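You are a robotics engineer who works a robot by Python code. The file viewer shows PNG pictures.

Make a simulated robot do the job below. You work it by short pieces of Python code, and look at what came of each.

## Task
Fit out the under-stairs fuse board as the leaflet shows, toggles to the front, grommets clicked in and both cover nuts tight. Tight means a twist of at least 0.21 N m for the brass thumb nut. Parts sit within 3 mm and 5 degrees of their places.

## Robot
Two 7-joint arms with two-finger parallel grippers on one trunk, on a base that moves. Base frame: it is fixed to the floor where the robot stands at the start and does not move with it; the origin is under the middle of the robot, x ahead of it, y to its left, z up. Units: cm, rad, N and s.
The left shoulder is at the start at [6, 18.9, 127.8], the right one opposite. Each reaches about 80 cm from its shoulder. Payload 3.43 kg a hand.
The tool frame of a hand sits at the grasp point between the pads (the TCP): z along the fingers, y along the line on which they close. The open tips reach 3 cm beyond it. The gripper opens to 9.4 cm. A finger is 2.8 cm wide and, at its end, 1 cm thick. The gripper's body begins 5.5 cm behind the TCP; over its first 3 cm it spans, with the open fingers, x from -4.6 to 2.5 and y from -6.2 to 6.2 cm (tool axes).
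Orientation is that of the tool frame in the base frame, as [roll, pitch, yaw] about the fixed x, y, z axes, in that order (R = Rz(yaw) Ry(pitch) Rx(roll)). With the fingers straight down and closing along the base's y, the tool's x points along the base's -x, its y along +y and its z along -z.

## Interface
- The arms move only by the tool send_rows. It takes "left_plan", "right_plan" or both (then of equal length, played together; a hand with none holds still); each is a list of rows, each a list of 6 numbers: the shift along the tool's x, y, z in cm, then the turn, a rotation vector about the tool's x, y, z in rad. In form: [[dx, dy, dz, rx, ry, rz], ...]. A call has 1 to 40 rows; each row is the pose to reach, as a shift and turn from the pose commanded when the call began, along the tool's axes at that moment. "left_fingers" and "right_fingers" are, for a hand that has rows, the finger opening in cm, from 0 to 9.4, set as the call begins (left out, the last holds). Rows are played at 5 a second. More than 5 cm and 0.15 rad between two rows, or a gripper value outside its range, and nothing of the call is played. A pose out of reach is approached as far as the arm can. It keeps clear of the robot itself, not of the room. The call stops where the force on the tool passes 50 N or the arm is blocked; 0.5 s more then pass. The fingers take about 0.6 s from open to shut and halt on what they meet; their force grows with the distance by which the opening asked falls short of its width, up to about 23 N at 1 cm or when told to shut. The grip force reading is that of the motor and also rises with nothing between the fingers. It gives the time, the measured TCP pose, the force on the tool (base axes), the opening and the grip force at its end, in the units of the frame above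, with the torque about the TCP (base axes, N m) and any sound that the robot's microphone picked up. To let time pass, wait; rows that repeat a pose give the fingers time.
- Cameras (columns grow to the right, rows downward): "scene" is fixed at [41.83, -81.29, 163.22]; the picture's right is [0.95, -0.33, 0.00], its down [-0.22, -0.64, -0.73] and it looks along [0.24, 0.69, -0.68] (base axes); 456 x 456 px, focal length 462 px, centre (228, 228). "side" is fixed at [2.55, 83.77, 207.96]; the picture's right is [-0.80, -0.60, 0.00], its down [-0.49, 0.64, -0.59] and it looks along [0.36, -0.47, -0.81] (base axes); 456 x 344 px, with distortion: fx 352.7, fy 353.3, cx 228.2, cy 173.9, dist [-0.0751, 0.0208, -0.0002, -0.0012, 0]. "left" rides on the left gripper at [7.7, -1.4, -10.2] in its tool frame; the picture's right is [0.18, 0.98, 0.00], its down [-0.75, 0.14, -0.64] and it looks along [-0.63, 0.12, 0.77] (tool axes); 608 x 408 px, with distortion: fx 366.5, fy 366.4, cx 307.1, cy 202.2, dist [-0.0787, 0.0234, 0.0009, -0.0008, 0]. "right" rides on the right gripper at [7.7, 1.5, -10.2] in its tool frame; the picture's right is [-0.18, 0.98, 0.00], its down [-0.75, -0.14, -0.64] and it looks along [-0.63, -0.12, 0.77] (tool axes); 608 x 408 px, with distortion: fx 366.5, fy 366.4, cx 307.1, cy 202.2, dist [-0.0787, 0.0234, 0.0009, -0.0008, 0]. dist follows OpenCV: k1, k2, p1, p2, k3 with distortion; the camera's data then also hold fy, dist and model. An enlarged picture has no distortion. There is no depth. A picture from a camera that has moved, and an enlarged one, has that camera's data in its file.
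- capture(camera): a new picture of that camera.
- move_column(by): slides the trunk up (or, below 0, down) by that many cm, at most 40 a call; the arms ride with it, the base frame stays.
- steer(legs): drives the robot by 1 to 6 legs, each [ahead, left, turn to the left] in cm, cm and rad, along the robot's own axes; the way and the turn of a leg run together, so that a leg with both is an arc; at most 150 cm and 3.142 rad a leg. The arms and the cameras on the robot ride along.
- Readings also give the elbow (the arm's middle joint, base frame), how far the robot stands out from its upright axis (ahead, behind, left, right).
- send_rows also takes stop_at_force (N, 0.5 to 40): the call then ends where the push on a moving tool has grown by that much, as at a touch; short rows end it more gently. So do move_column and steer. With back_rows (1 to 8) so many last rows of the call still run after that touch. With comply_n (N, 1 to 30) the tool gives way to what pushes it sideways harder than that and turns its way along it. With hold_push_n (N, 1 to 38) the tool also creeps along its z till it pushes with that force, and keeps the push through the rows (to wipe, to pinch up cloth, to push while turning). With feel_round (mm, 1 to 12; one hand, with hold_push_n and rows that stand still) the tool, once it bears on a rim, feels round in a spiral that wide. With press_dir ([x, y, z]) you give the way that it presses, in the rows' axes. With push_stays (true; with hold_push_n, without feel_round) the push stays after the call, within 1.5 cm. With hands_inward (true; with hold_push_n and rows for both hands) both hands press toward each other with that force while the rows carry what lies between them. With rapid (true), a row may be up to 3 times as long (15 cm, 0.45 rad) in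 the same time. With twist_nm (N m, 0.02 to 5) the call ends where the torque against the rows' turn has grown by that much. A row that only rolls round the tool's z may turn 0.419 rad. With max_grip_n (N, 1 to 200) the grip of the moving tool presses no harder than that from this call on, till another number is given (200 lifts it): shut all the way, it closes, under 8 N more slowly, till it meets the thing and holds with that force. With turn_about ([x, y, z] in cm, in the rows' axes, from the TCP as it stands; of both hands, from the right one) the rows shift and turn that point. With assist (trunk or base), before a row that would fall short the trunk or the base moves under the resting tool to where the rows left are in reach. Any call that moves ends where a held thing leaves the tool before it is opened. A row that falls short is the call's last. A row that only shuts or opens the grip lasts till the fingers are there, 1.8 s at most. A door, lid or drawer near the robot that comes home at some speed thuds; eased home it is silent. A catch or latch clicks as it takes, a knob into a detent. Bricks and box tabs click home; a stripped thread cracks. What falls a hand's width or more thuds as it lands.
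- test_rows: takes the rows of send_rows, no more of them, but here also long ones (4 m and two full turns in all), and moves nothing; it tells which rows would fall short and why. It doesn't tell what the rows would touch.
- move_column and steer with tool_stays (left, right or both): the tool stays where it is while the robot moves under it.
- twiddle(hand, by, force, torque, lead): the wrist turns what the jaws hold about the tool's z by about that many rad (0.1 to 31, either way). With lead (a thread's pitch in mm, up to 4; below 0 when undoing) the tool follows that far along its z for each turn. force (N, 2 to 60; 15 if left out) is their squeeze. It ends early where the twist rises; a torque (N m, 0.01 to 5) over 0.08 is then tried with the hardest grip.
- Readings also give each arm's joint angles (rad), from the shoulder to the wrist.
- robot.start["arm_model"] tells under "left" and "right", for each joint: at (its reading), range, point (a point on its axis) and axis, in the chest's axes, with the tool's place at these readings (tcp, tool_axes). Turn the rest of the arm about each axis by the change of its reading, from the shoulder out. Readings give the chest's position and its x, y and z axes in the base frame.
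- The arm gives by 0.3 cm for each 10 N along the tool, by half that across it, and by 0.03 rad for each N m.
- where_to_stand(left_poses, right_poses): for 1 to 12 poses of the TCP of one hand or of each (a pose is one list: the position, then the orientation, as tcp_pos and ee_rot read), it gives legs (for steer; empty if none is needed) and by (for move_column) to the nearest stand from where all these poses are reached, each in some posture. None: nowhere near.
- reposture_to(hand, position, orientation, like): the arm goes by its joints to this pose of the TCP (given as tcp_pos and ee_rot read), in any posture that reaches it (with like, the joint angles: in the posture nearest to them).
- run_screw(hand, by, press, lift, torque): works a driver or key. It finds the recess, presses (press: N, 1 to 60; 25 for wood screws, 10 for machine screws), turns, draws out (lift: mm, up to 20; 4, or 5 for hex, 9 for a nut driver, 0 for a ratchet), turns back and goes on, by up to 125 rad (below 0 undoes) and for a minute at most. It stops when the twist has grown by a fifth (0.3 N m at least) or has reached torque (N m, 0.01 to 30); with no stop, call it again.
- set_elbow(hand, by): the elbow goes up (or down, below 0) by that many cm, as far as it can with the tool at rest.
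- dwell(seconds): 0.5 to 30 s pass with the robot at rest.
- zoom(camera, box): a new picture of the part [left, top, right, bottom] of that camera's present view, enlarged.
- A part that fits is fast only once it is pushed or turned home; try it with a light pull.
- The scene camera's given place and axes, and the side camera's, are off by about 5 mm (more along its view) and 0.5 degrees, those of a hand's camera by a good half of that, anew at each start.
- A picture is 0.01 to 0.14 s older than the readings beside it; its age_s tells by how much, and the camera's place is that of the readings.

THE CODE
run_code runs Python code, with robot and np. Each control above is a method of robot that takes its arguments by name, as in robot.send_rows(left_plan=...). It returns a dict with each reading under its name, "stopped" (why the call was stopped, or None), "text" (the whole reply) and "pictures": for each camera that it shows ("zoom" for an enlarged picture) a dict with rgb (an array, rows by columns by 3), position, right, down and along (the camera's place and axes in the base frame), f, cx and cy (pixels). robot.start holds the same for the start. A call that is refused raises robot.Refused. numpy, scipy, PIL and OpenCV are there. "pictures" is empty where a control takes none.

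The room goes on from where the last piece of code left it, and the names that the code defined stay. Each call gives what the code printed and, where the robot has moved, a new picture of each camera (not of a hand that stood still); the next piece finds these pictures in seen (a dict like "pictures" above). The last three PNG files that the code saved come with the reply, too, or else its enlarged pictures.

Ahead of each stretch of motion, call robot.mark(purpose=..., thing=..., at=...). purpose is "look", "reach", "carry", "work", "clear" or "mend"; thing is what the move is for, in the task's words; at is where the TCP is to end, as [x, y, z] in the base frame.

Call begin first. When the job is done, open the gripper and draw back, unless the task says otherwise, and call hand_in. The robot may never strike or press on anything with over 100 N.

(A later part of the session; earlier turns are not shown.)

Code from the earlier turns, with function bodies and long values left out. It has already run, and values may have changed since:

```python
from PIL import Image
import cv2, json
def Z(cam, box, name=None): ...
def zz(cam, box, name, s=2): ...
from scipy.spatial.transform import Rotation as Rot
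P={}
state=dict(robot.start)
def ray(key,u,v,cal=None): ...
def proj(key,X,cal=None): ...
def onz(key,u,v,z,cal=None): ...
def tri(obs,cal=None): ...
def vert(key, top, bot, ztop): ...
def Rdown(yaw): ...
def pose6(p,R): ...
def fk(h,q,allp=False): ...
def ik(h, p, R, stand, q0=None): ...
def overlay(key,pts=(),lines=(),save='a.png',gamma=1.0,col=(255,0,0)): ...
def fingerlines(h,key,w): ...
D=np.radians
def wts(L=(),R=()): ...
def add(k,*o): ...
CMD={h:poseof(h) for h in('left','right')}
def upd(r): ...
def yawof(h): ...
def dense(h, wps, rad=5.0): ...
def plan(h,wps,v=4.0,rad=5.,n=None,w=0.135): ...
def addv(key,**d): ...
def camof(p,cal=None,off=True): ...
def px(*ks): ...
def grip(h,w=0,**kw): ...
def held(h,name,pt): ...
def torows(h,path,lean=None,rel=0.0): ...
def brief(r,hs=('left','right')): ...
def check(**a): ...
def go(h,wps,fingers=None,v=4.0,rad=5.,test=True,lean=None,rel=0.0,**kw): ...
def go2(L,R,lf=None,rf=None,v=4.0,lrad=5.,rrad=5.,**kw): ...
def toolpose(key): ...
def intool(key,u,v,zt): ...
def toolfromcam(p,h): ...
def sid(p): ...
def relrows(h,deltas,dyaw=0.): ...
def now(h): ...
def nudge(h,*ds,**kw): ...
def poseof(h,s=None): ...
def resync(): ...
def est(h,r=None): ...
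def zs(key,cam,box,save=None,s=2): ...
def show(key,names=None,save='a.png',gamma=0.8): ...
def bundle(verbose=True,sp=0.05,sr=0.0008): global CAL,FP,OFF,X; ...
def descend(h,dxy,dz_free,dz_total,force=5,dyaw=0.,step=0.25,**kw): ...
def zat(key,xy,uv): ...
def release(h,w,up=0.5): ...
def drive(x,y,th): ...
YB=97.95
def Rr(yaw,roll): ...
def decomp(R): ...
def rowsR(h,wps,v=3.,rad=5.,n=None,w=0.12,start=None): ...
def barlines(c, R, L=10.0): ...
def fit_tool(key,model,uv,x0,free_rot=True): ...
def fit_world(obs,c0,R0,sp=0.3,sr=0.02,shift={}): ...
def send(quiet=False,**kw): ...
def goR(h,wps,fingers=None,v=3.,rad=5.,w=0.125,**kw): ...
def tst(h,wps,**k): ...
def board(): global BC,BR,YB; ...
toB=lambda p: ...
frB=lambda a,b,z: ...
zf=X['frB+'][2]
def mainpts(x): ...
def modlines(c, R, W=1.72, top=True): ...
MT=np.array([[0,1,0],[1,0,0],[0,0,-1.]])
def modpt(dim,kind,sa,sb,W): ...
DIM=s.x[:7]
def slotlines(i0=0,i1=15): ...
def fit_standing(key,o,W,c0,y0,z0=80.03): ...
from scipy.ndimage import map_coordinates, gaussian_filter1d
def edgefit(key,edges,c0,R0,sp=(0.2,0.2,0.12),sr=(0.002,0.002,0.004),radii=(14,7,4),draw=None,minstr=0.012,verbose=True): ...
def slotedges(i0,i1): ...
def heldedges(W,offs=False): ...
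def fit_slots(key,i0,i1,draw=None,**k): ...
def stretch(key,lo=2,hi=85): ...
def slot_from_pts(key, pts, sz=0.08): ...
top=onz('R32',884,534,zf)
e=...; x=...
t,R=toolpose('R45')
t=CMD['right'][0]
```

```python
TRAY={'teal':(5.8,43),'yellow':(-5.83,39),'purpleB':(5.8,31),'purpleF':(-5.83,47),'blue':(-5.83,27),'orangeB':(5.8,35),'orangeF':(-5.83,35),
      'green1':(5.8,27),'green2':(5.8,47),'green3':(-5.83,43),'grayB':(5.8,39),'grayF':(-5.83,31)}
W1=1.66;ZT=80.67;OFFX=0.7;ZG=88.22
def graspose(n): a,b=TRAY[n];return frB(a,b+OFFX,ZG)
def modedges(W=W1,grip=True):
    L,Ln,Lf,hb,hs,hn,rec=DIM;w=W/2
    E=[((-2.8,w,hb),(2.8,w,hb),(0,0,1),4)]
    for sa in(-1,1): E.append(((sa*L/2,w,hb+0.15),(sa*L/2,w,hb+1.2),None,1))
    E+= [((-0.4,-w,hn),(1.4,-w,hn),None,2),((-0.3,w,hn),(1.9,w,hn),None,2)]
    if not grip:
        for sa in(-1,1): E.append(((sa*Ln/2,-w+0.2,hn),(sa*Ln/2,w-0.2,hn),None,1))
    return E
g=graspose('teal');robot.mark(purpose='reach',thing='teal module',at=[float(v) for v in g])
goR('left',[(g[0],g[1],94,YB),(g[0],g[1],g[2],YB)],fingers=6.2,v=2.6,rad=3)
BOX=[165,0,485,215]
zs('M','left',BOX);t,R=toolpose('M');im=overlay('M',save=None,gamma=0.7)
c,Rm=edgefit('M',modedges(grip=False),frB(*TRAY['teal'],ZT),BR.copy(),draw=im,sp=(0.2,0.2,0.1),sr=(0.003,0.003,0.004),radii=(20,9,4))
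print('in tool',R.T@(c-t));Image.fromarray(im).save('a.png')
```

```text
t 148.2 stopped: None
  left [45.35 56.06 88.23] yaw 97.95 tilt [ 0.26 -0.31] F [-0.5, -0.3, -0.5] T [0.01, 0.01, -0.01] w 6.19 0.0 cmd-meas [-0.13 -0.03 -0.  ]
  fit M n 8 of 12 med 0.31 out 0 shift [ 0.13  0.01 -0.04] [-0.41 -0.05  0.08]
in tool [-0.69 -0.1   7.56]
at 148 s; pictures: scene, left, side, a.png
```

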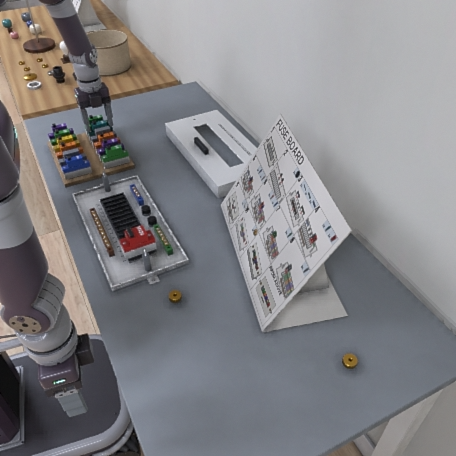

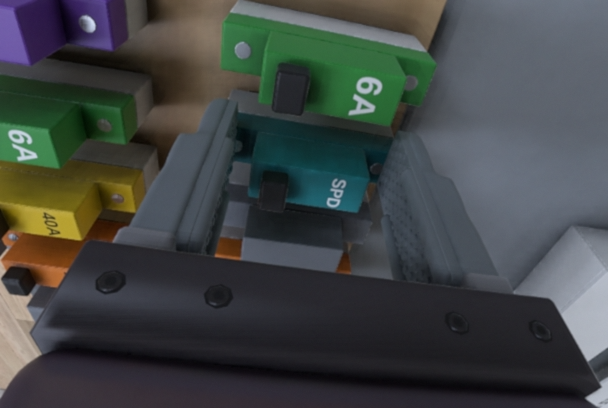

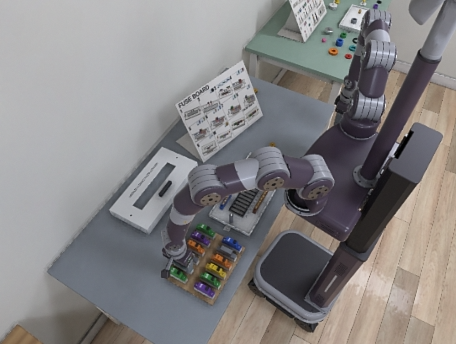

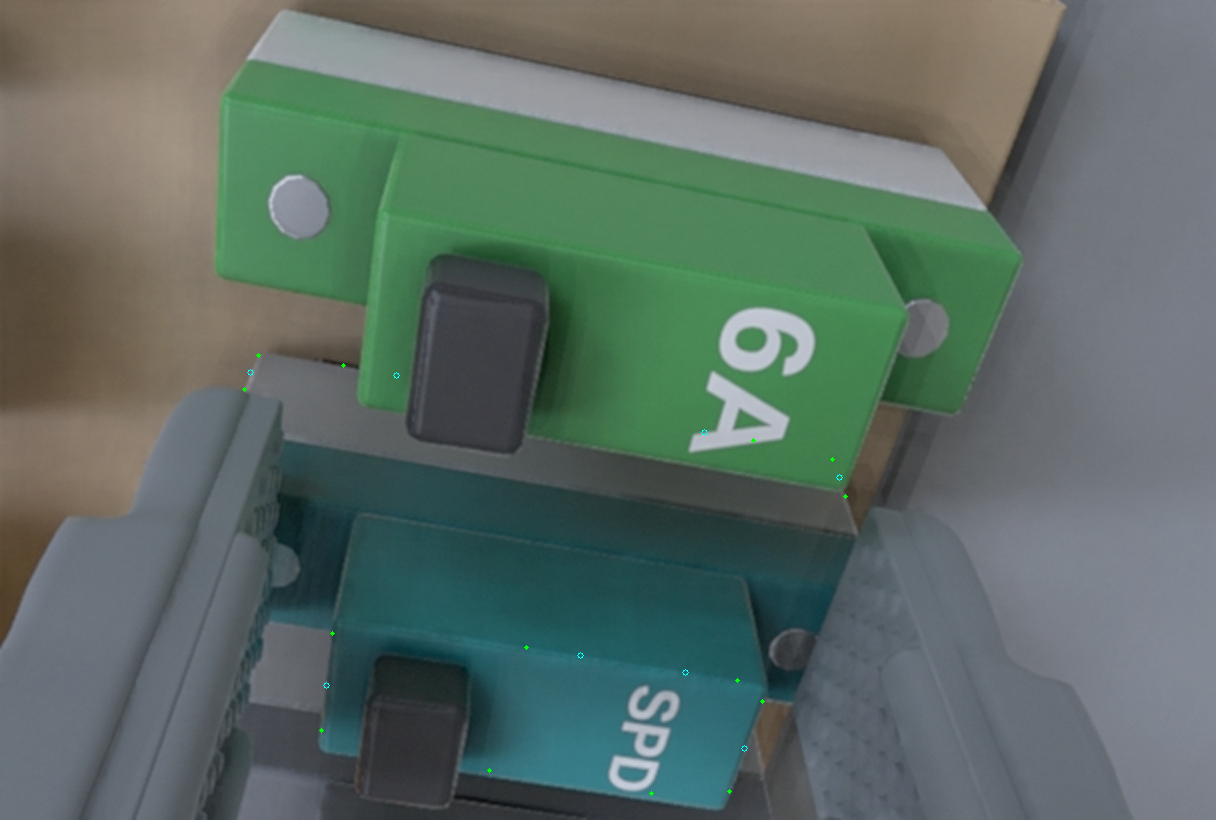

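```python
def noseedges():
    L,Ln,Lf,hb,hs,hn,rec=DIM;w=W1/2
    return [((-0.4,-w,hn),(1.9,-w,hn),None,2),((-0.3,w,hn),(1.9,w,hn),None,2),((-1.9,w,hs-1.2),(1.9,w,hs-1.2),None,0)]+[((sa*Ln/2,-w+0.2,hn),(sa*Ln/2,w-0.2,hn),None,1) for sa in(-1,1)]
def close_on(dy):
    dy=float(np.clip(dy,-0.3,0.3))
    r=send(left_plan=[[0,dy,0,0,0,0]]*2,left_fingers=0) if abs(dy)>0.06 else grip('left')
    if state['left_finger_force']<15 or state['left_width']>4.7: r=grip('left')
    assert 4.25<state['left_width']<4.65,'no grip'
def carry(n,slot,low,H):
    a,b=TRAY[n];bs=-13.5+1.8*slot;t=CMD['left'][0];tb=toB(t);z0=t[2]
    Q=lambda a_,b_,zfoot:tuple(frB(a_-H[1],b_-H[0],zfoot+H[2]))+(YB,)
    up=lambda dz:(t[0],t[1],z0+dz,YB)
    zh=zf+0.75;zl=83.7
    if low:
        w=[up(2.2)]+([Q(15.6,b,zl-0.4)])+[Q(15.6,min(b-6,22),zl)]
        if bs<6: w+=[Q(0,min(10,bs+7),zl),Q(0,bs+0.35,zl-0.3),Q(0,bs+0.35,zh)];rad=[1.2,1.5,6,5,1]
        else: w+=[Q(13,bs+0.9,zl),Q(0,bs+0.7,zl),Q(0,bs+0.35,zh)];rad=[1.2,1.5,4,3,0.8]
    else:
        zc=89.0
        w=[up(zc-ZT),Q(0,max(bs+1.5,13.0),zc)]
        if bs<8: w+=[Q(0,bs+0.6,zl+0.5),Q(0,bs+0.35,zh)];rad=[1.5,2,1.5]
        else: w=[up(zc-ZT),Q(0,bs+0.6,zc),Q(0,bs+0.35,zh)];rad=[1.5,1.5]
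    robot.mark(purpose='carry',thing=n+' module',at=[float(v) for v in Q(0,bs,80.95)[:3]])
    return goR('left',w,v=2.4,rad=rad)
H=R.T@(c-t);close_on(H[1]*0.7)
zs('M2','left',BOX);t,R=toolpose('M2');c2,Rm=edgefit('M2',[e for e in noseedges() if e[3]][:2],t+R@[H[0],0,H[2]],R@MT,sp=(0.1,0.1,0.02),sr=(0.001,0.001,0.001),radii=(9,4));print(R.T@(c2-t))
H=np.array([H[0],0,H[2]])
CMD['left']=(CMD['left'][0],Rot.from_rotvec(0.6*Rot.from_matrix(poseof('left')[1]@CMD['left'][1].T).as_rotvec()).as_matrix()@CMD['left'][1])
r=carry('teal',3,True,H);print(state['left_joint angles'])
zs('M','left',BOX);zs('N','left',[215,10,415,143]);Image.fromarray(stretch('N',1,75)).save('a.png');overlay('M',lines=slotlines(3,7),save='b.png',gamma=0.6,col=(0,255,0))
```

```text
t 149.2 stopped: None
  left [45.22 56.08 88.26] yaw 97.93 tilt [ 0.22 -0.33] F [1.3, 0.1, 0.4] T [0.0, -0.06, 0.03] w 4.42 22.7 cmd-meas [-0.07 -0.06 -0.04]
  fit M2 n 2 of 4 med 0.28 out 0 shift [-0.01  0.1  -0.  ] [-0.  0.  0.]
[-0.59  0.    7.56]
t 156.5 stopped: None
  left [46.61  4.9  89.94] yaw 98.00 tilt [0.3  0.09] F [-0.5, -0.5, -1.4] T [0.0, -0.01, 0.0] w 4.42 22.3 cmd-meas [-0.1   0.03 -0.07]
[-0.581, 0.853, 0.485, 1.737, -0.038, 0.063, -0.803]
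at 157 s; pictures: scene, left, side, a.png, b.png
```

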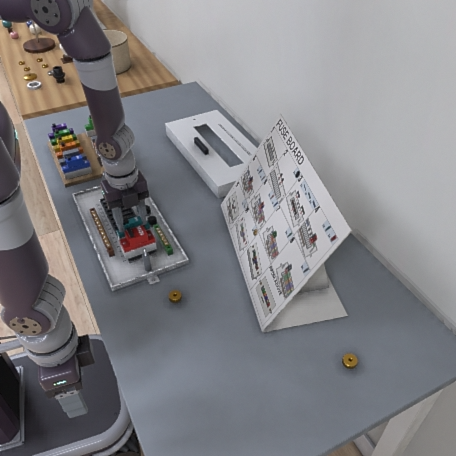

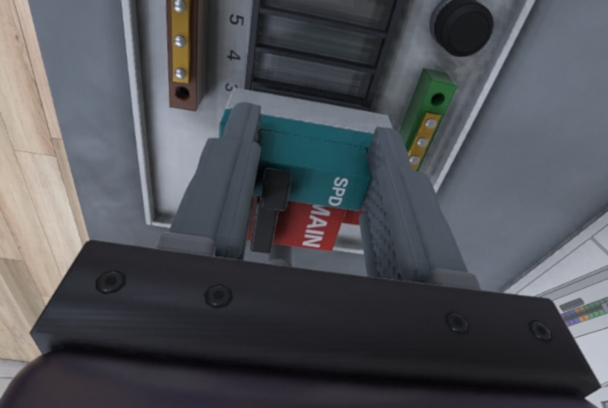

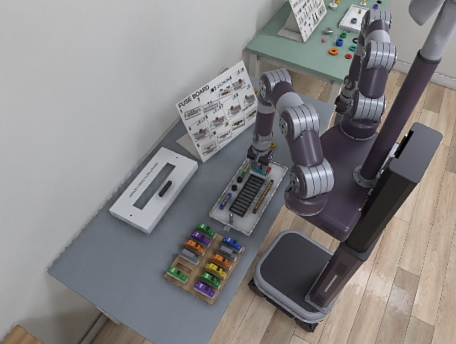

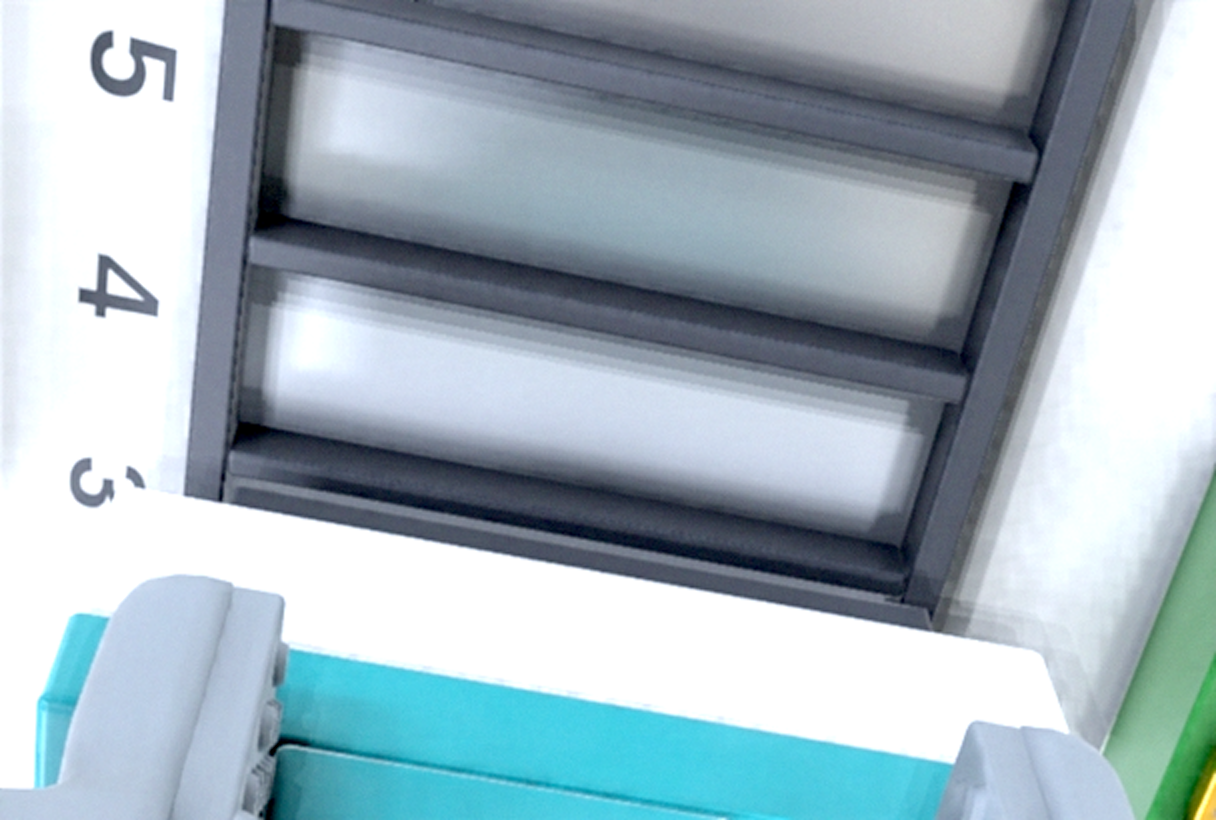

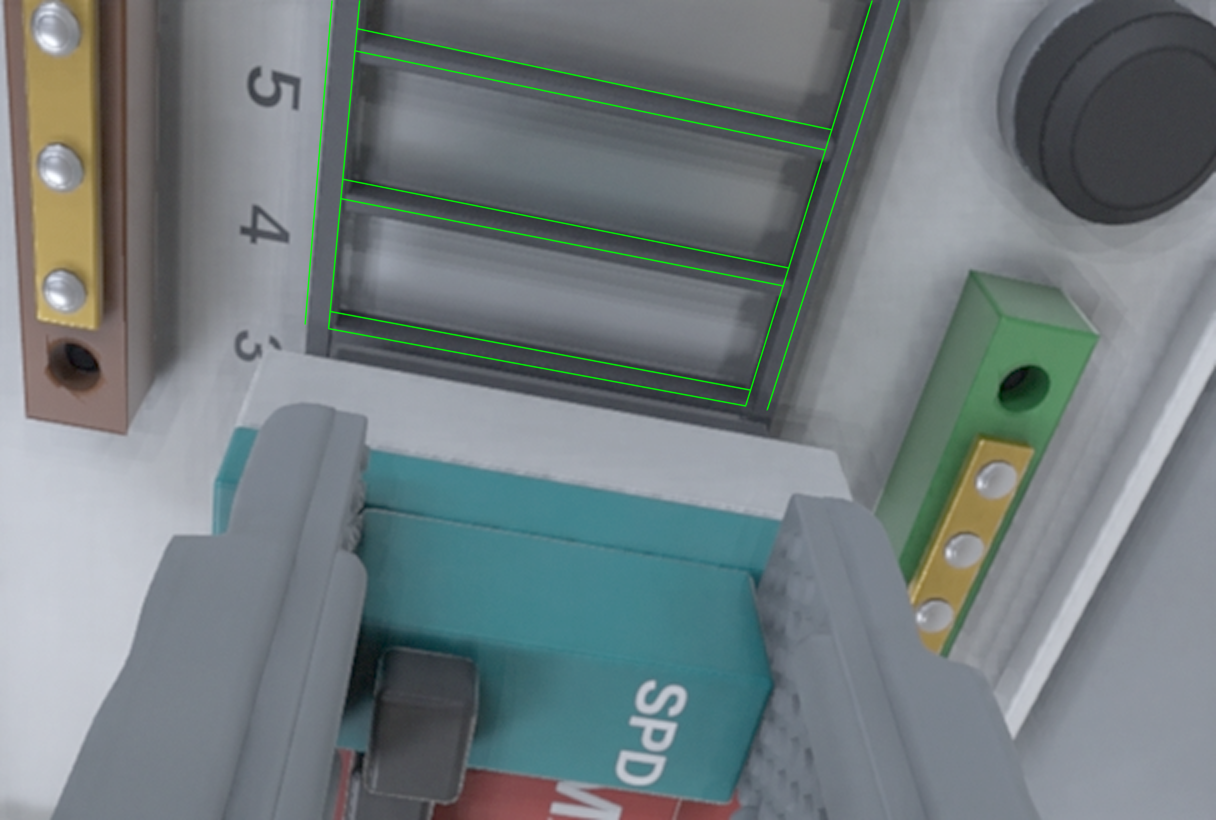

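```python
pts=[(3,-1,1,(229,450)),(3,1,1,(903,572)),(3,-1,-1,(226,473)),(3,1,-1,(902,594)),(4,-1,1,(250,236)),(4,1,1,(968,376)),(4,-1,-1,(247,264)),(4,1,-1,(962,402)),(5,1,1,(1036,152)),(5,-1,-1,(271,24)),(5,1,-1,(1030,182))]
for i,sa,e,uv in pts: print(i,sa,e,uv,proj('N',frB(sa*3.055,-12.6+1.8*i+e*0.12,zf)))
im=overlay('N',lines=slotlines(1,7),save='a.png',gamma=0.7)
im=overlay('M',lines=slotlines(1,9),save='b.png',gamma=0.7)
```

```text
3 -1 1 (229, 450) [224.89 427.81]
3 1 1 (903, 572) [902.59 554.49]
3 -1 -1 (226, 473) [222.37 454.35]
3 1 -1 (902, 594) [894.93 579.05]
4 -1 1 (250, 236) [245.18 214.22]
4 1 1 (968, 376) [964.06 357.36]
4 -1 -1 (247, 264) [242.33 244.28]
4 1 -1 (962, 402) [955.43 385.05]
5 1 1 (1036, 152) [1033.65  134.19]
5 -1 -1 (271, 24) [265.02   5.48]
5 1 -1 (1030, 182) [1023.84  165.63]
at 157 s; pictures: a.png, b.png
```

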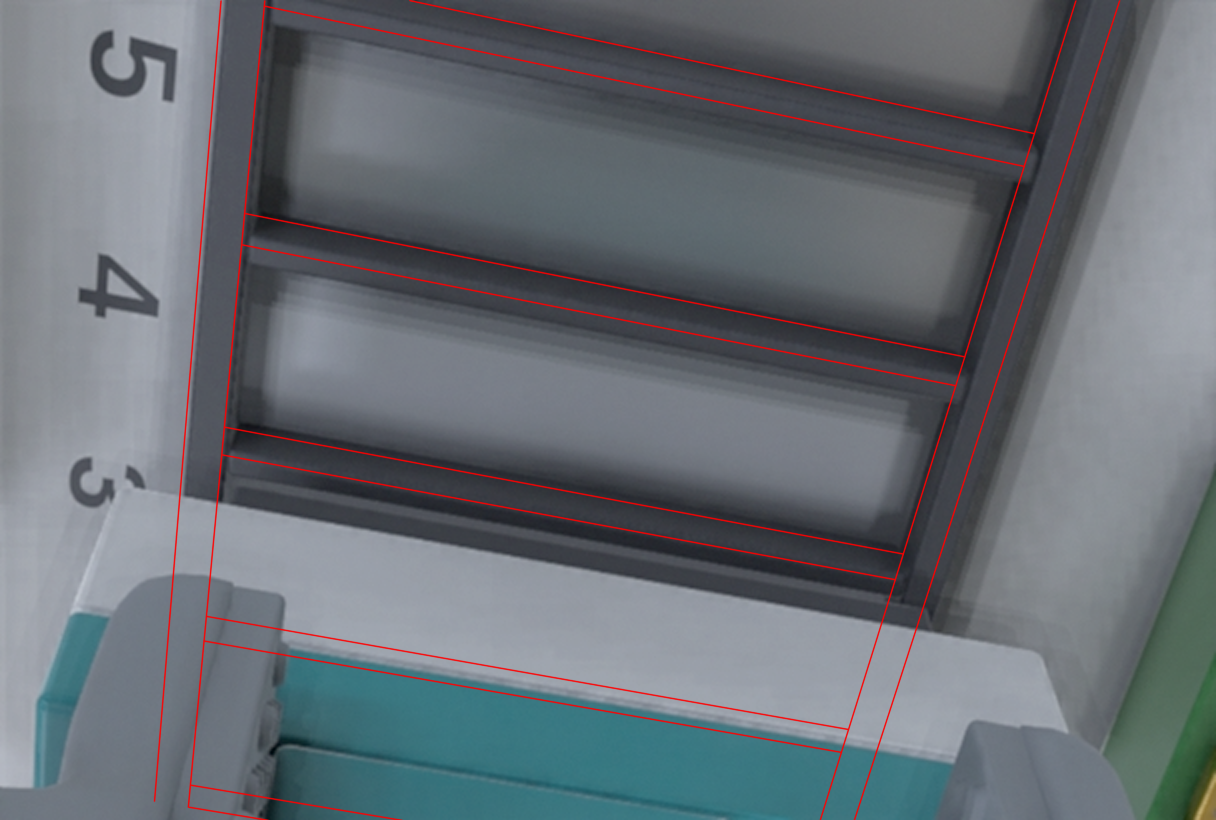

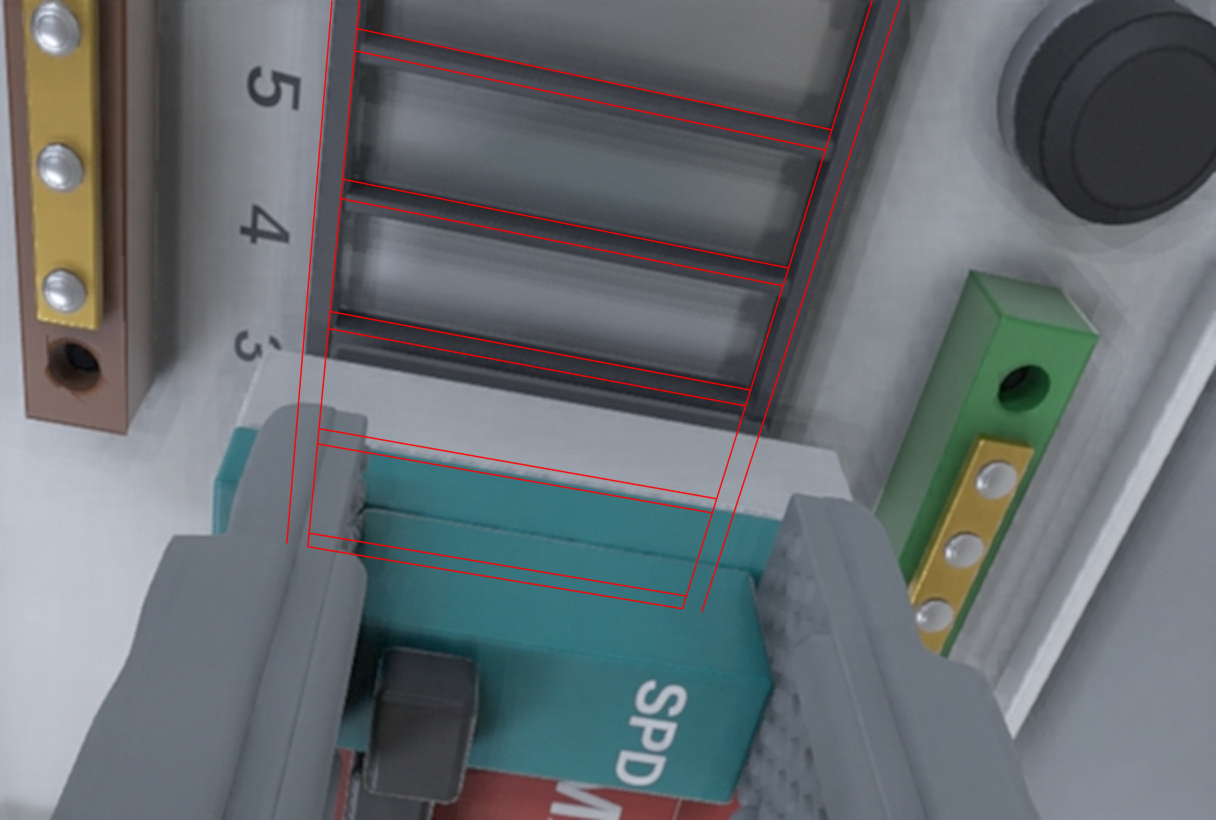

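```python
x,e=slot_from_pts('N',pts);print(x,e,BR.T@x[:3])
t,Rt=toolpose('M');print(t,toolpose('N')[0],MT)
im=overlay('M',save=None,gamma=0.7)
c,R=edgefit('M',modedges(),t+Rt@H,Rt@MT,draw=im,sp=(0.15,0.15,0.1),sr=(0.01,0.01,0.004))
print(c,Rt.T@(c-t),toB(c),np.degrees(Rot.from_matrix(BR.T@R).as_rotvec()))
Image.fromarray(im).save('b.png')
for sa in(-1,1): print(proj('N',c+R@np.array(modpt(DIM,'foot',sa,1,W1))),proj('N',c+R@np.array(modpt(DIM,'bot',sa,1,W1))))
print('delta',BR.T@(frB(0,-13.5+1.8*3,zf)+x[:3]-c))
```

```text
[ 0.07 -0.1   0.09  0.  ] 1.933058795824877 [ 0.06 -0.11  0.09]
[46.64  4.79 89.97] [46.64  4.79 89.97] [[ 0.  1.  0.]
 [ 1.  0.  0.]
 [ 0.  0. -1.]]
  fit M n 9 of 10 med 0.62 out 0 shift [-0.05  0.08  0.03] [0.57 0.18 0.02]
[46.73  4.19 82.44] [-0.6  -0.04  7.53] [ 0.17 -7.84 82.44] [ 0.56 -0.26 -0.  ]
[237.87 479.62] [118.62 482.82]
[927.86 608.04] [1042.61  653.53]
delta [-0.11 -0.37 -0.83]
at 157 s; pictures: b.png
```

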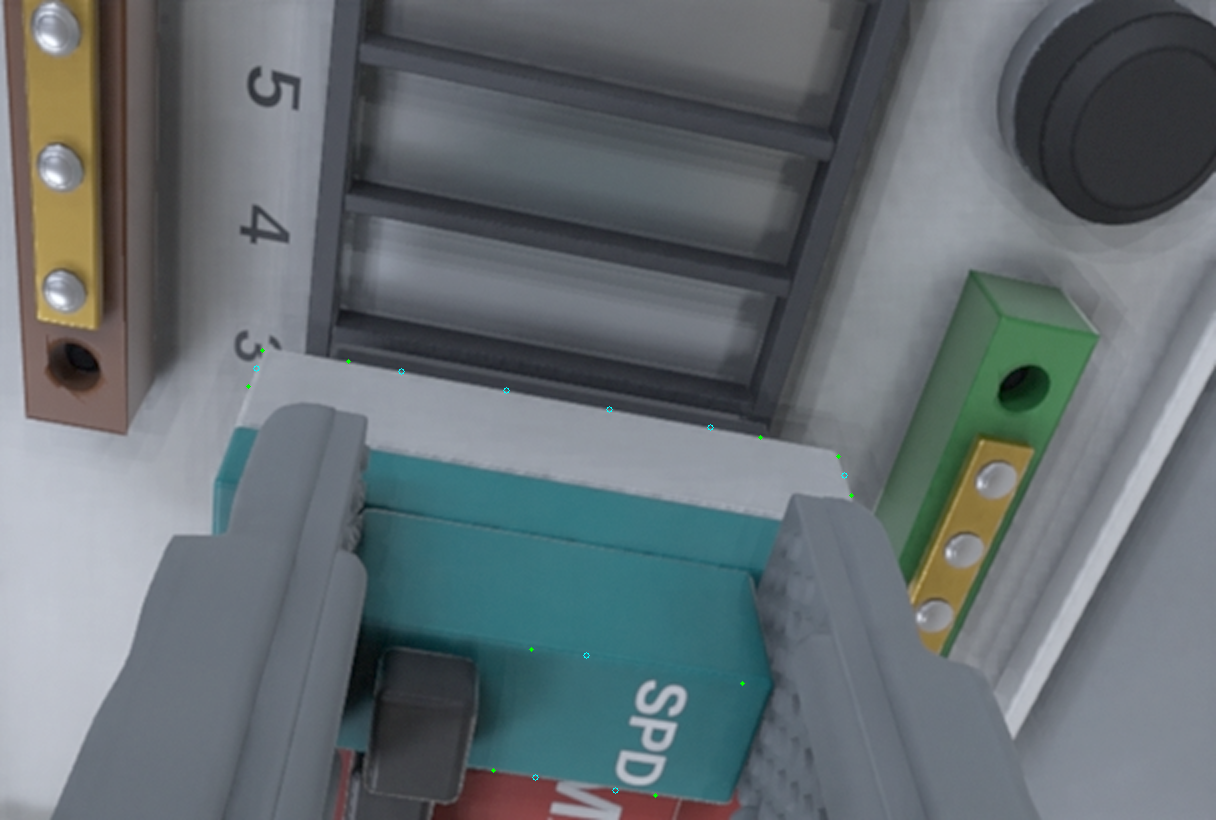

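```python
d=BR@np.array([-0.08,-0.36,0])
robot.mark(purpose='carry',thing='teal module',at=[float(v) for v in CMD['left'][0]+d+[0,0,-1.45]])
z0=CMD['left'][0][2]
r=descend('left',d[:2],0.6,1.9,force=7,step=0.3)
print(z0,state['left_tcp_pos'],BR.T@np.array(state['left_contact_force']))
zs('M2','left',BOX,'a.png')
```

```text
t 158.3 stopped: stopped in row 6 (left hand): the force on the tool changed by as much as was asked; the commanded pose now lies on the row's line, as far along as the tool got
  left [46.57  4.5  88.65] yaw 98.00 tilt [0.22 0.12] F [0.4, 0.2, 0.5] T [0.01, -0.03, 0.03] w 4.42 22.7 cmd-meas [0. 0. 0.]
  > stopped in row 6 (left hand): the force on the tool changed by as much as was asked; the commanded pose now lies on the row's line, as far along as the tool got
89.86329994101521 [46.5, 4.49, 88.57] [0.42 0.14 0.5 ]
at 158 s; pictures: scene, left, side, a.png
```

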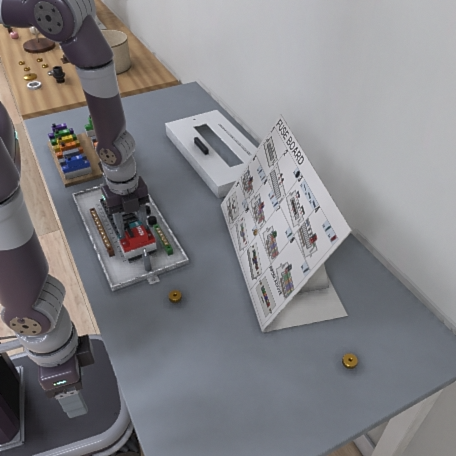

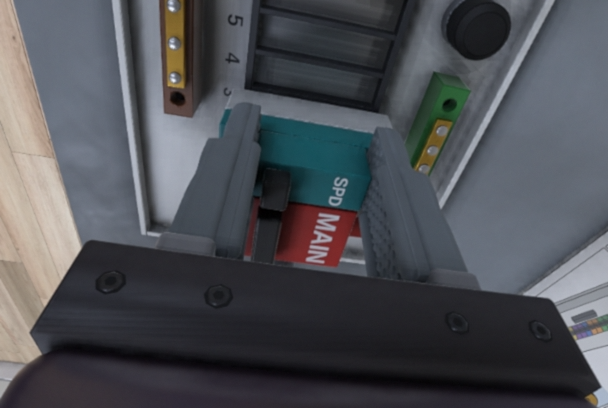

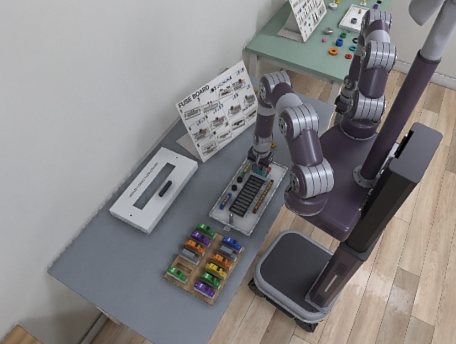

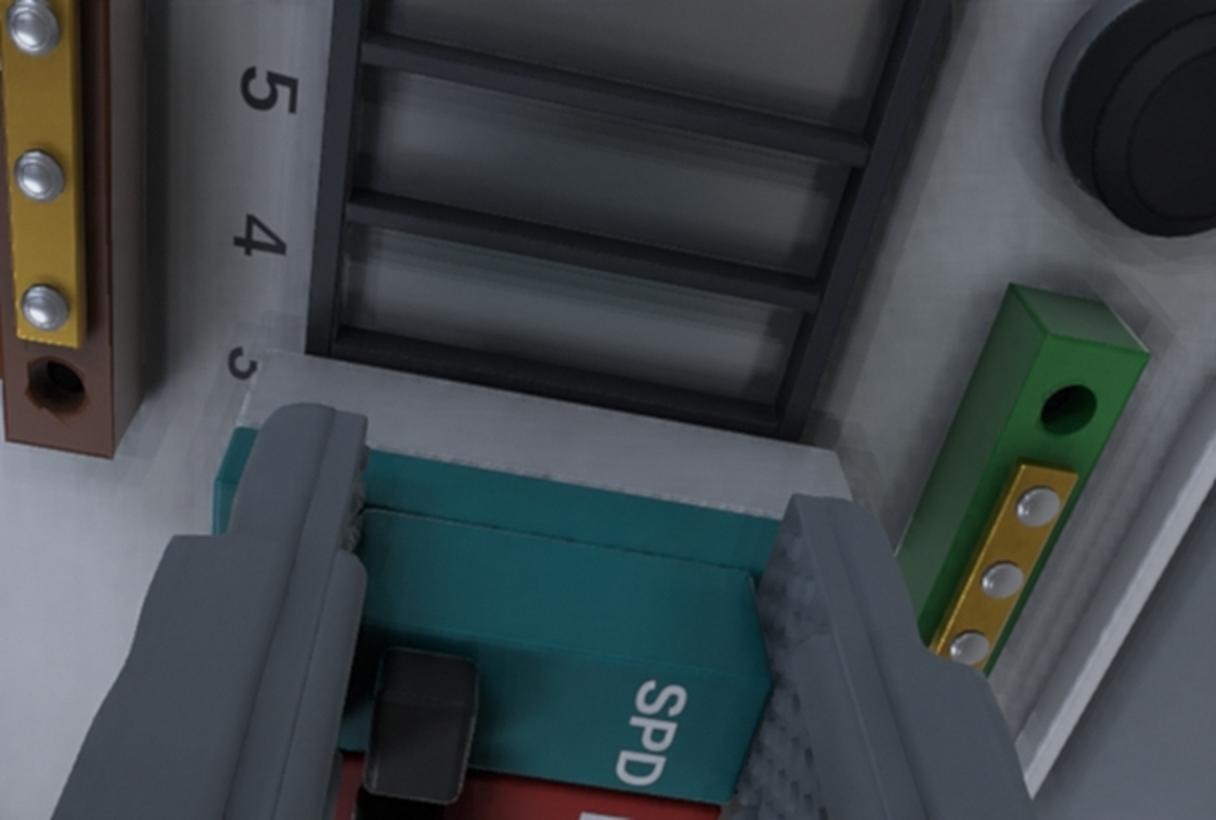

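```python
robot.mark(purpose='work',thing='teal module',at=[46.55,4.5,88.5])
r=nudge('left',(0,0,-0.3),(0,0,-0.5),(0,0,-0.5))
print(state['left_tcp_pos'],BR.T@np.array(state['left_contact_force']),r['text'][-300:])
```

```text
t 158.9 stopped: None
  left [46.47  4.52 88.59] yaw 97.96 tilt [ 0.35 -0.05] F [-0.1, 1.8, 14.1] T [-0.12, 0.09, -0.04] w 4.42 22.9 cmd-meas [ 0.1  -0.03 -0.44]
[46.48, 4.5, 88.55] [ 0.15  1.8  14.1 ]  allow a turn about the tool's z of: [4.887, -3.84]
trunk travel left (down, up): [-83.7, 15.3]
robot x, y, heading: [12.51, 5.03, -0.011]
stands out: [39.5, 26.0, 27.8, 49.0]
chest position: [12.44, 4.65, 126.46]
chest axes: [[0.9999, -0.01, -0.0003], [0.01, 0.9999, 0.0014], [0.0003, -0.0014, 1.0]]
at 159 s; pictures: scene, side
```

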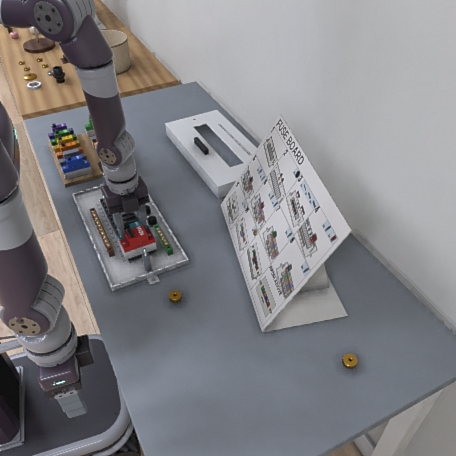

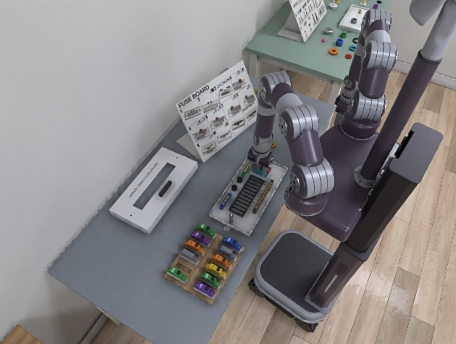

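```python
SEAT={3:toB(poseof('left')[0])};print(SEAT)
def to_next(n,zc=93.2):
    t=CMD['left'][0];g=graspose(n)
    robot.mark(purpose='reach',thing=n+' module',at=[float(v) for v in g])
    return goR('left',[(t[0],t[1],zc+0.8,YB),(g[0],g[1],zc+0.8,YB),(g[0],g[1],g[2],YB)],fingers=6.2,v=3.6,rad=[2.0,2.0])
def letgo(n):
    t=CMD['left'][0]
    robot.mark(purpose='clear',thing=n+' module',at=[float(t[0]),float(t[1]),float(t[2]+0.5)])
    return release('left',5.8,up=0.45)
def look_tray(n,save='a.png'):
    zs('G','left',BOX);t,Rt=toolpose('G');a,b=TRAY[n];im=overlay('G',save=None,gamma=0.7)
    c,R=edgefit('G',modedges(grip=False),frB(a,b,ZT),BR.copy(),draw=im,sp=(0.15,0.15,0.08),sr=(0.002,0.002,0.01))
    Image.fromarray(im).save(save);h=Rt.T@(c-t);print('  H',h,'yaw',np.degrees(Rot.from_matrix((Rt@MT).T@R).as_rotvec()));return h
letgo('teal');to_next('yellow');H=look_tray('yellow')
```

```text
{3: array([-0.04, -7.47, 88.59])}
t 159.6 stopped: None
  left [46.56  4.57 88.57] yaw 97.97 tilt [0.14 0.14] F [-0.4, 0.6, -0.7] T [-0.01, -0.06, -0.01] w 5.83 0.1 cmd-meas [ 0.02 -0.07  0.03]
t 163.9 stopped: None
  left [34.09 50.58 88.19] yaw 97.96 tilt [0.12 0.12] F [-1.4, -0.1, 0.0] T [0.02, 0.01, 0.01] w 6.24 0.0 cmd-meas [ 0.07 -0.09  0.02]
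  fit G n 8 of 12 med 0.18 out 0 shift [ 0.13 -0.05  0.02] [-0.62  0.    0.  ]
  H [-0.84  0.15  7.48] yaw [-0.75  0.21 -0.02]
at 164 s; pictures: scene, left, side, a.png
```

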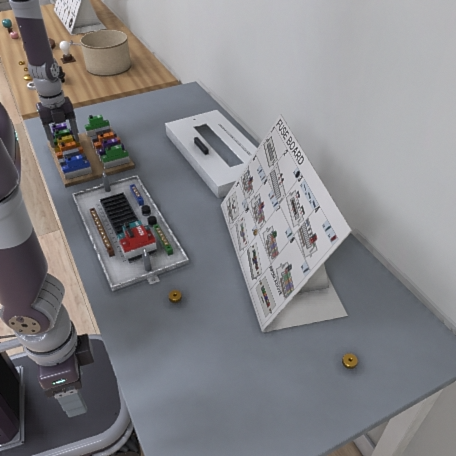

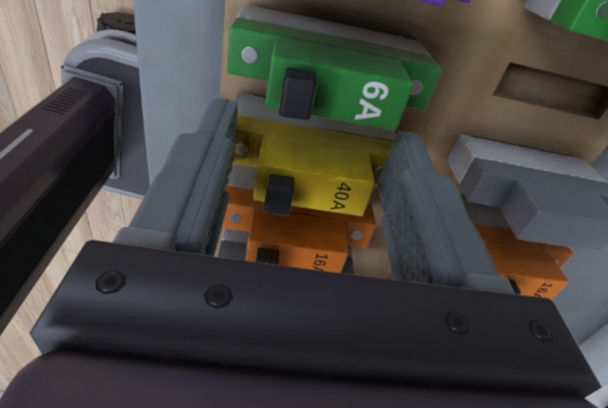

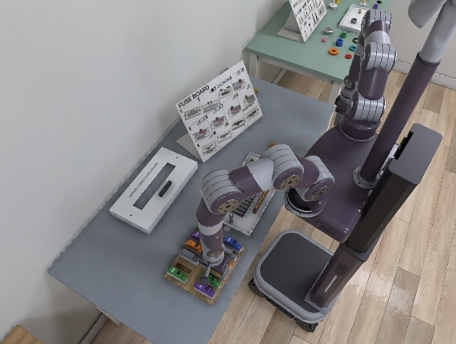

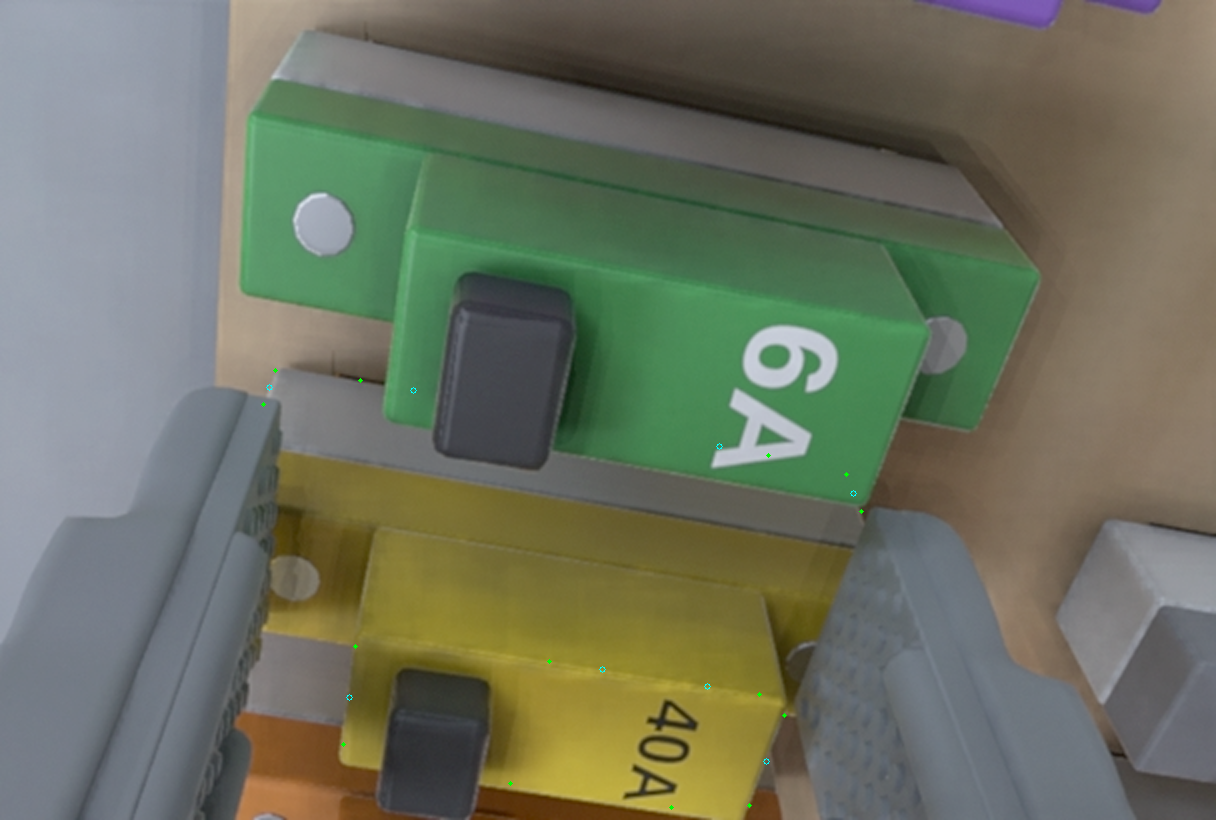

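```python
def trayedges():
    L,Ln,Lf,hb,hs,hn,rec=DIM;w=W1/2
    return [((-0.4,-w,hn),(0.6,-w,hn),None,1),((-0.3,w,hn),(1.9,w,hn),None,2),((-1.9,w,hs),(1.9,w,hs),None,2)]+[((sa*Ln/2,-w+0.2,hn),(sa*Ln/2,w-0.2,hn),None,1) for sa in(-1,1)]+[((sa*Ln/2,w,hs+0.3),(sa*Ln/2,w,hn-0.3),None,1) for sa in(-1,1)]
def look_tray(n,save='a.png',new=True):
    if new: zs('G','left',BOX)
    t,Rt=toolpose('G');a,b=TRAY[n];im=overlay('G',save=None,gamma=0.7)
    c,R=edgefit('G',trayedges(),frB(a,b,ZT),BR.copy(),draw=im,sp=(0.15,0.15,0.05),sr=(0.001,0.001,0.005),radii=(16,8,4),minstr=0.006)
    Image.fromarray(im).save(save);h=Rt.T@(c-t);print('  H',h,'yaw',np.degrees(Rot.from_matrix((Rt@MT).T@R).as_rotvec()));return h
H=look_tray('yellow',new=False)
print(intool('G',358,637,H[2]-6.51),intool('G',784,697,H[2]-6.51),intool('G',341,764,H[2]-6.51))
```

```text
fit G n 7 of 9 med 0.48 out 0 shift [ 0.13 -0.03  0.06] [0.   0.   0.05]
  H [-0.82  0.15  7.44] yaw [-0.14  0.12  0.02]
[ 0.03 -2.05  0.93] [0.14 2.3  0.93] [-1.64 -2.06  0.93]
at 164 s; pictures: a.png
```

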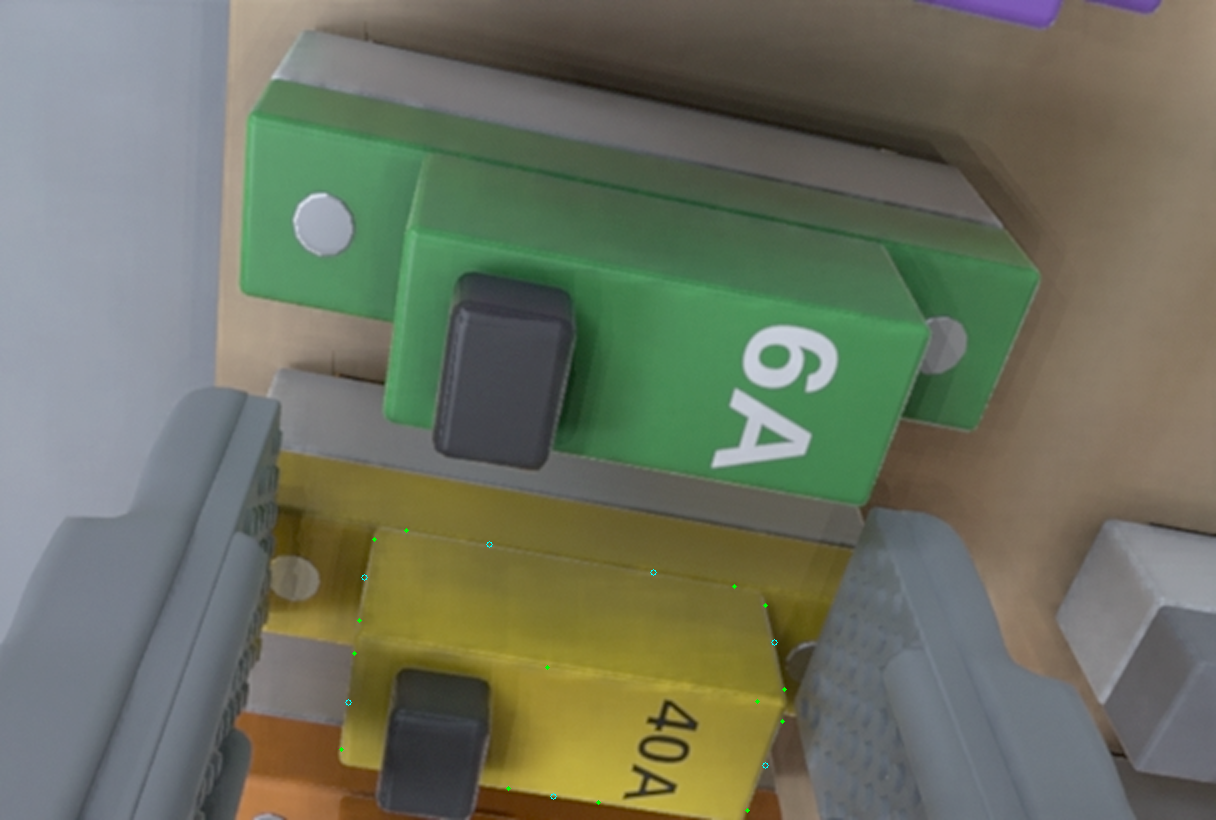

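```python
from scipy.ndimage import gaussian_filter
from scipy.optimize import minimize
def slotfit(key,i0,i1,sig=1.0,rng=0.3,save=None,verbose=True,bmax=None):
    p=P[key];s=p['s'];g=np.log(p['rgb'].astype(float).mean(2)+6);gx=gaussian_filter(g,sig,order=(0,1));gy=gaussian_filter(g,sig,order=(1,0));Hh,Ww=g.shape
    pts=[];dirs=[];grp=[]
    aa=np.linspace(-2.5,2.5,24)
    for i in range(i0,i1):
        b=-12.6+1.8*i
        if i<14:
            for a in aa: pts.append((a,b+0.125,80.95));dirs.append((0,1,0));grp.append(0)
        if i>i0:
            for a in aa: pts.append((a,b-0.125,zf));dirs.append((0,-1,0));grp.append(1)
    for b in np.linspace(-12.6+1.8*i0+0.5,min(-12.6+1.8*(i1-1)+1.0,12.6),60):
        for sa in(-1,1): pts.append((sa*3.39,b,zf));dirs.append((sa,0,0));grp.append(2 if sa<0 else 3)
    if i1>=15:
        for a in aa: pts.append((a,12.6+FEND,zf));dirs.append((0,1,0));grp.append(4)
    Wp=np.array([frB(*q) for q in pts]);dirs=np.array(dirs)@BR.T;grp=np.array(grp)
    tang=np.cross(dirs,[0,0,1]);u0=proj(key,Wp);tu=proj(key,Wp+0.05*tang)-u0;n=np.c_[-tu[:,1],tu[:,0]];n/=np.linalg.norm(n,axis=1)[:,None]
    n*=np.sign(((proj(key,Wp+0.05*dirs)-u0)*n).sum(1))[:,None]
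    ok=(u0[:,0]>25)&(u0[:,0]<Ww*s-25)&(u0[:,1]>25)&(u0[:,1]<Hh*s-25);Wp,n,grp=Wp[ok],n[ok],grp[ok]
    def sc(x,parts=False):
        u=proj(key,Wp+BR@x)/s-0.5;v=map_coordinates(gx,[u[:,1],u[:,0]],order=1)*n[:,0]+map_coordinates(gy,[u[:,1],u[:,0]],order=1)*n[:,1]
        m=[v[grp==k].mean() for k in np.unique(grp)]
        return np.array(m) if parts else sum(np.sqrt(max(q,0)+1e-3) for q in m)
    G=np.arange(-rng,rng+1e-6,0.025);best=max(((sc(np.array([a,b,z])),a,b,z) for z in(-0.2,-0.1,0,0.1,0.2) for a in G for b in G))
    o=minimize(lambda x:-sc(x),best[1:],method='Nelder-Mead',options=dict(xatol=1e-3,fatol=1e-5,initial_simplex=np.array(best[1:])+np.r_[np.zeros((1,3)),np.eye(3)*0.02]))
    if verbose: print('  slots',key,'off(a,b,z)',np.round(o.x,3),'parts',np.round(sc(o.x,True)*100,1))
    return o.x
FEND=0.33
np.set_printoptions(precision=2,suppress=True)
for k in('M','N','M2'): slotfit(k,3 if k!='M2' else 4,7)
```

```text
slots M off(a,b,z) [ 0.06 -0.06  0.25] parts [20.1 16.3 22.   3. ]
  slots N off(a,b,z) [ 0.32 -0.24 -0.3 ] parts [ 6.5  7.7 16.1 11.8]
  slots M2 off(a,b,z) [ 0.11 -0.03  0.3 ] parts [15.   9.  21.8  1.6]
at 164 s; pictures: none, as the robot has not moved
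```

```python
def slotfit(key,i0,i1,dz=0.,sig=1.0,rng=0.35,draw=None,verbose=True):
    p=P[key];s=p['s'];g=np.log(p['rgb'].astype(float).mean(2)+6);gx=gaussian_filter(g,sig,order=(0,1));gy=gaussian_filter(g,sig,order=(1,0));Hh,Ww=g.shape
    pts=[];dirs=[];grp=[]
    aa=np.linspace(-2.5,2.5,24)
    for i in range(i0,i1):
        b=-12.6+1.8*i
        if i<14:
            for a in aa: pts.append((a,b+0.125,80.95));dirs.append((0,1,0));grp.append(0)
        if i>i0:
            for a in aa: pts.append((a,b-0.125,zf));dirs.append((0,-1,0));grp.append(1)
    for b in np.linspace(-12.6+1.8*i0+0.2,min(-12.6+1.8*(i1-1)+1.0,12.6),60):
        pts.append((-3.39,b,zf));dirs.append((-1,0,0));grp.append(2)
    Wp=np.array([frB(*q) for q in pts]);dirs=np.array(dirs)@BR.T;grp=np.array(grp)
    tang=np.cross(dirs,[0,0,1]);u0=proj(key,Wp);tu=proj(key,Wp+0.05*tang)-u0;n=np.c_[-tu[:,1],tu[:,0]];n/=np.linalg.norm(n,axis=1)[:,None]
    n*=np.sign(((proj(key,Wp+0.05*dirs)-u0)*n).sum(1))[:,None]
    ok=(u0[:,0]>25)&(u0[:,0]<Ww*s-25)&(u0[:,1]>25)&(u0[:,1]<Hh*s-25);Wp,n,grp=Wp[ok],n[ok],grp[ok]
    def sc(x,parts=False):
        u=proj(key,Wp+BR@np.r_[x,dz])/s-0.5;v=map_coordinates(gx,[u[:,1],u[:,0]],order=1)*n[:,0]+map_coordinates(gy,[u[:,1],u[:,0]],order=1)*n[:,1]
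        m=[v[grp==k].mean() for k in np.unique(grp)]
        return np.array(m) if parts else sum(np.sqrt(max(q,0)+1e-3) for q in m)
    G=np.arange(-rng,rng+1e-6,0.02);best=max(((sc(np.array([a,b])),a,b) for a in G for b in G))
    o=minimize(lambda x:-sc(x),best[1:],method='Nelder-Mead',options=dict(xatol=1e-3,fatol=1e-5,initial_simplex=np.array(best[1:])+np.r_[np.zeros((1,2)),np.eye(2)*0.02]))
    if verbose: print('  slots',key,'off(a,b)',np.round(o.x,3),'dz',round(dz,2),'parts',np.round(sc(o.x,True)*100,1))
    if draw is not None:
        for u in proj(key,Wp+BR@np.r_[o.x,dz])[::2]: cv2.circle(draw,tuple(int(v) for v in np.round(u-0.5)),1,(255,0,0),-1)
    return np.r_[o.x,dz]
def held(key,H,draw=None,verbose=True):
    t,Rt=toolpose(key);c,R=edgefit(key,modedges(),t+Rt@H,Rt@MT,draw=draw,sp=(0.15,0.15,0.08),sr=(0.01,0.01,0.004),verbose=verbose)
    return c,R,Rt.T@(c-t)
Ht=np.array([-0.6,-0.04,7.55])
for k in('M','M2'):
    c,R,h=held(k,Ht);print(k,'tool z',toolpose(k)[0][2],P[k]['read'][0][2],P[k]['cmd'][0][2],'foot',toB(c),h)
    for dz in(0,0.1,0.2):
        x=slotfit(k,3,7,dz);print('   delta',np.array([0,-8.1,zf])+x-toB(c))
```

```text
fit M n 8 of 10 med 0.15 out 0 shift [ 0.   -0.03 -0.02] [0.02 0.23 0.05]
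M tool z 89.97240660461257 89.9 89.86329994101521 foot [ 0.17 -7.87 82.4 ] [-0.63 -0.04  7.57]
  slots M off(a,b) [ 0.03 -0.14] dz 0 parts [16.6 15.4 21.9]
   delta [-0.14 -0.37 -0.88]
  slots M off(a,b) [ 0.04 -0.11] dz 0.1 parts [18.9 16.1 21.8]
   delta [-0.13 -0.34 -0.78]
  slots M off(a,b) [ 0.05 -0.07] dz 0.2 parts [20.  16.4 21.8]
   delta [-0.12 -0.31 -0.68]
  fit M2 n 8 of 10 med 0.15 out 0 shift [-0.01 -0.02 -0.01] [0.05 0.27 0.08]
M2 tool z 88.72711161486419 88.57 88.64855580743209 foot [ 0.1  -8.13 81.17] [-0.62 -0.06  7.56]
  slots M2 off(a,b) [ 0.09 -0.12] dz 0 parts [13.4 11.4 22.9]
   delta [-0.02 -0.09  0.35]
  slots M2 off(a,b) [ 0.1  -0.09] dz 0.1 parts [14.8 12.2 23. ]
   delta [-0.01 -0.06  0.45]
  slots M2 off(a,b) [ 0.1  -0.06] dz 0.2 parts [15.2 12.6 23. ]
   delta [ 0.   -0.03  0.55]
at 164 s; pictures: none, as the robot has not moved
```

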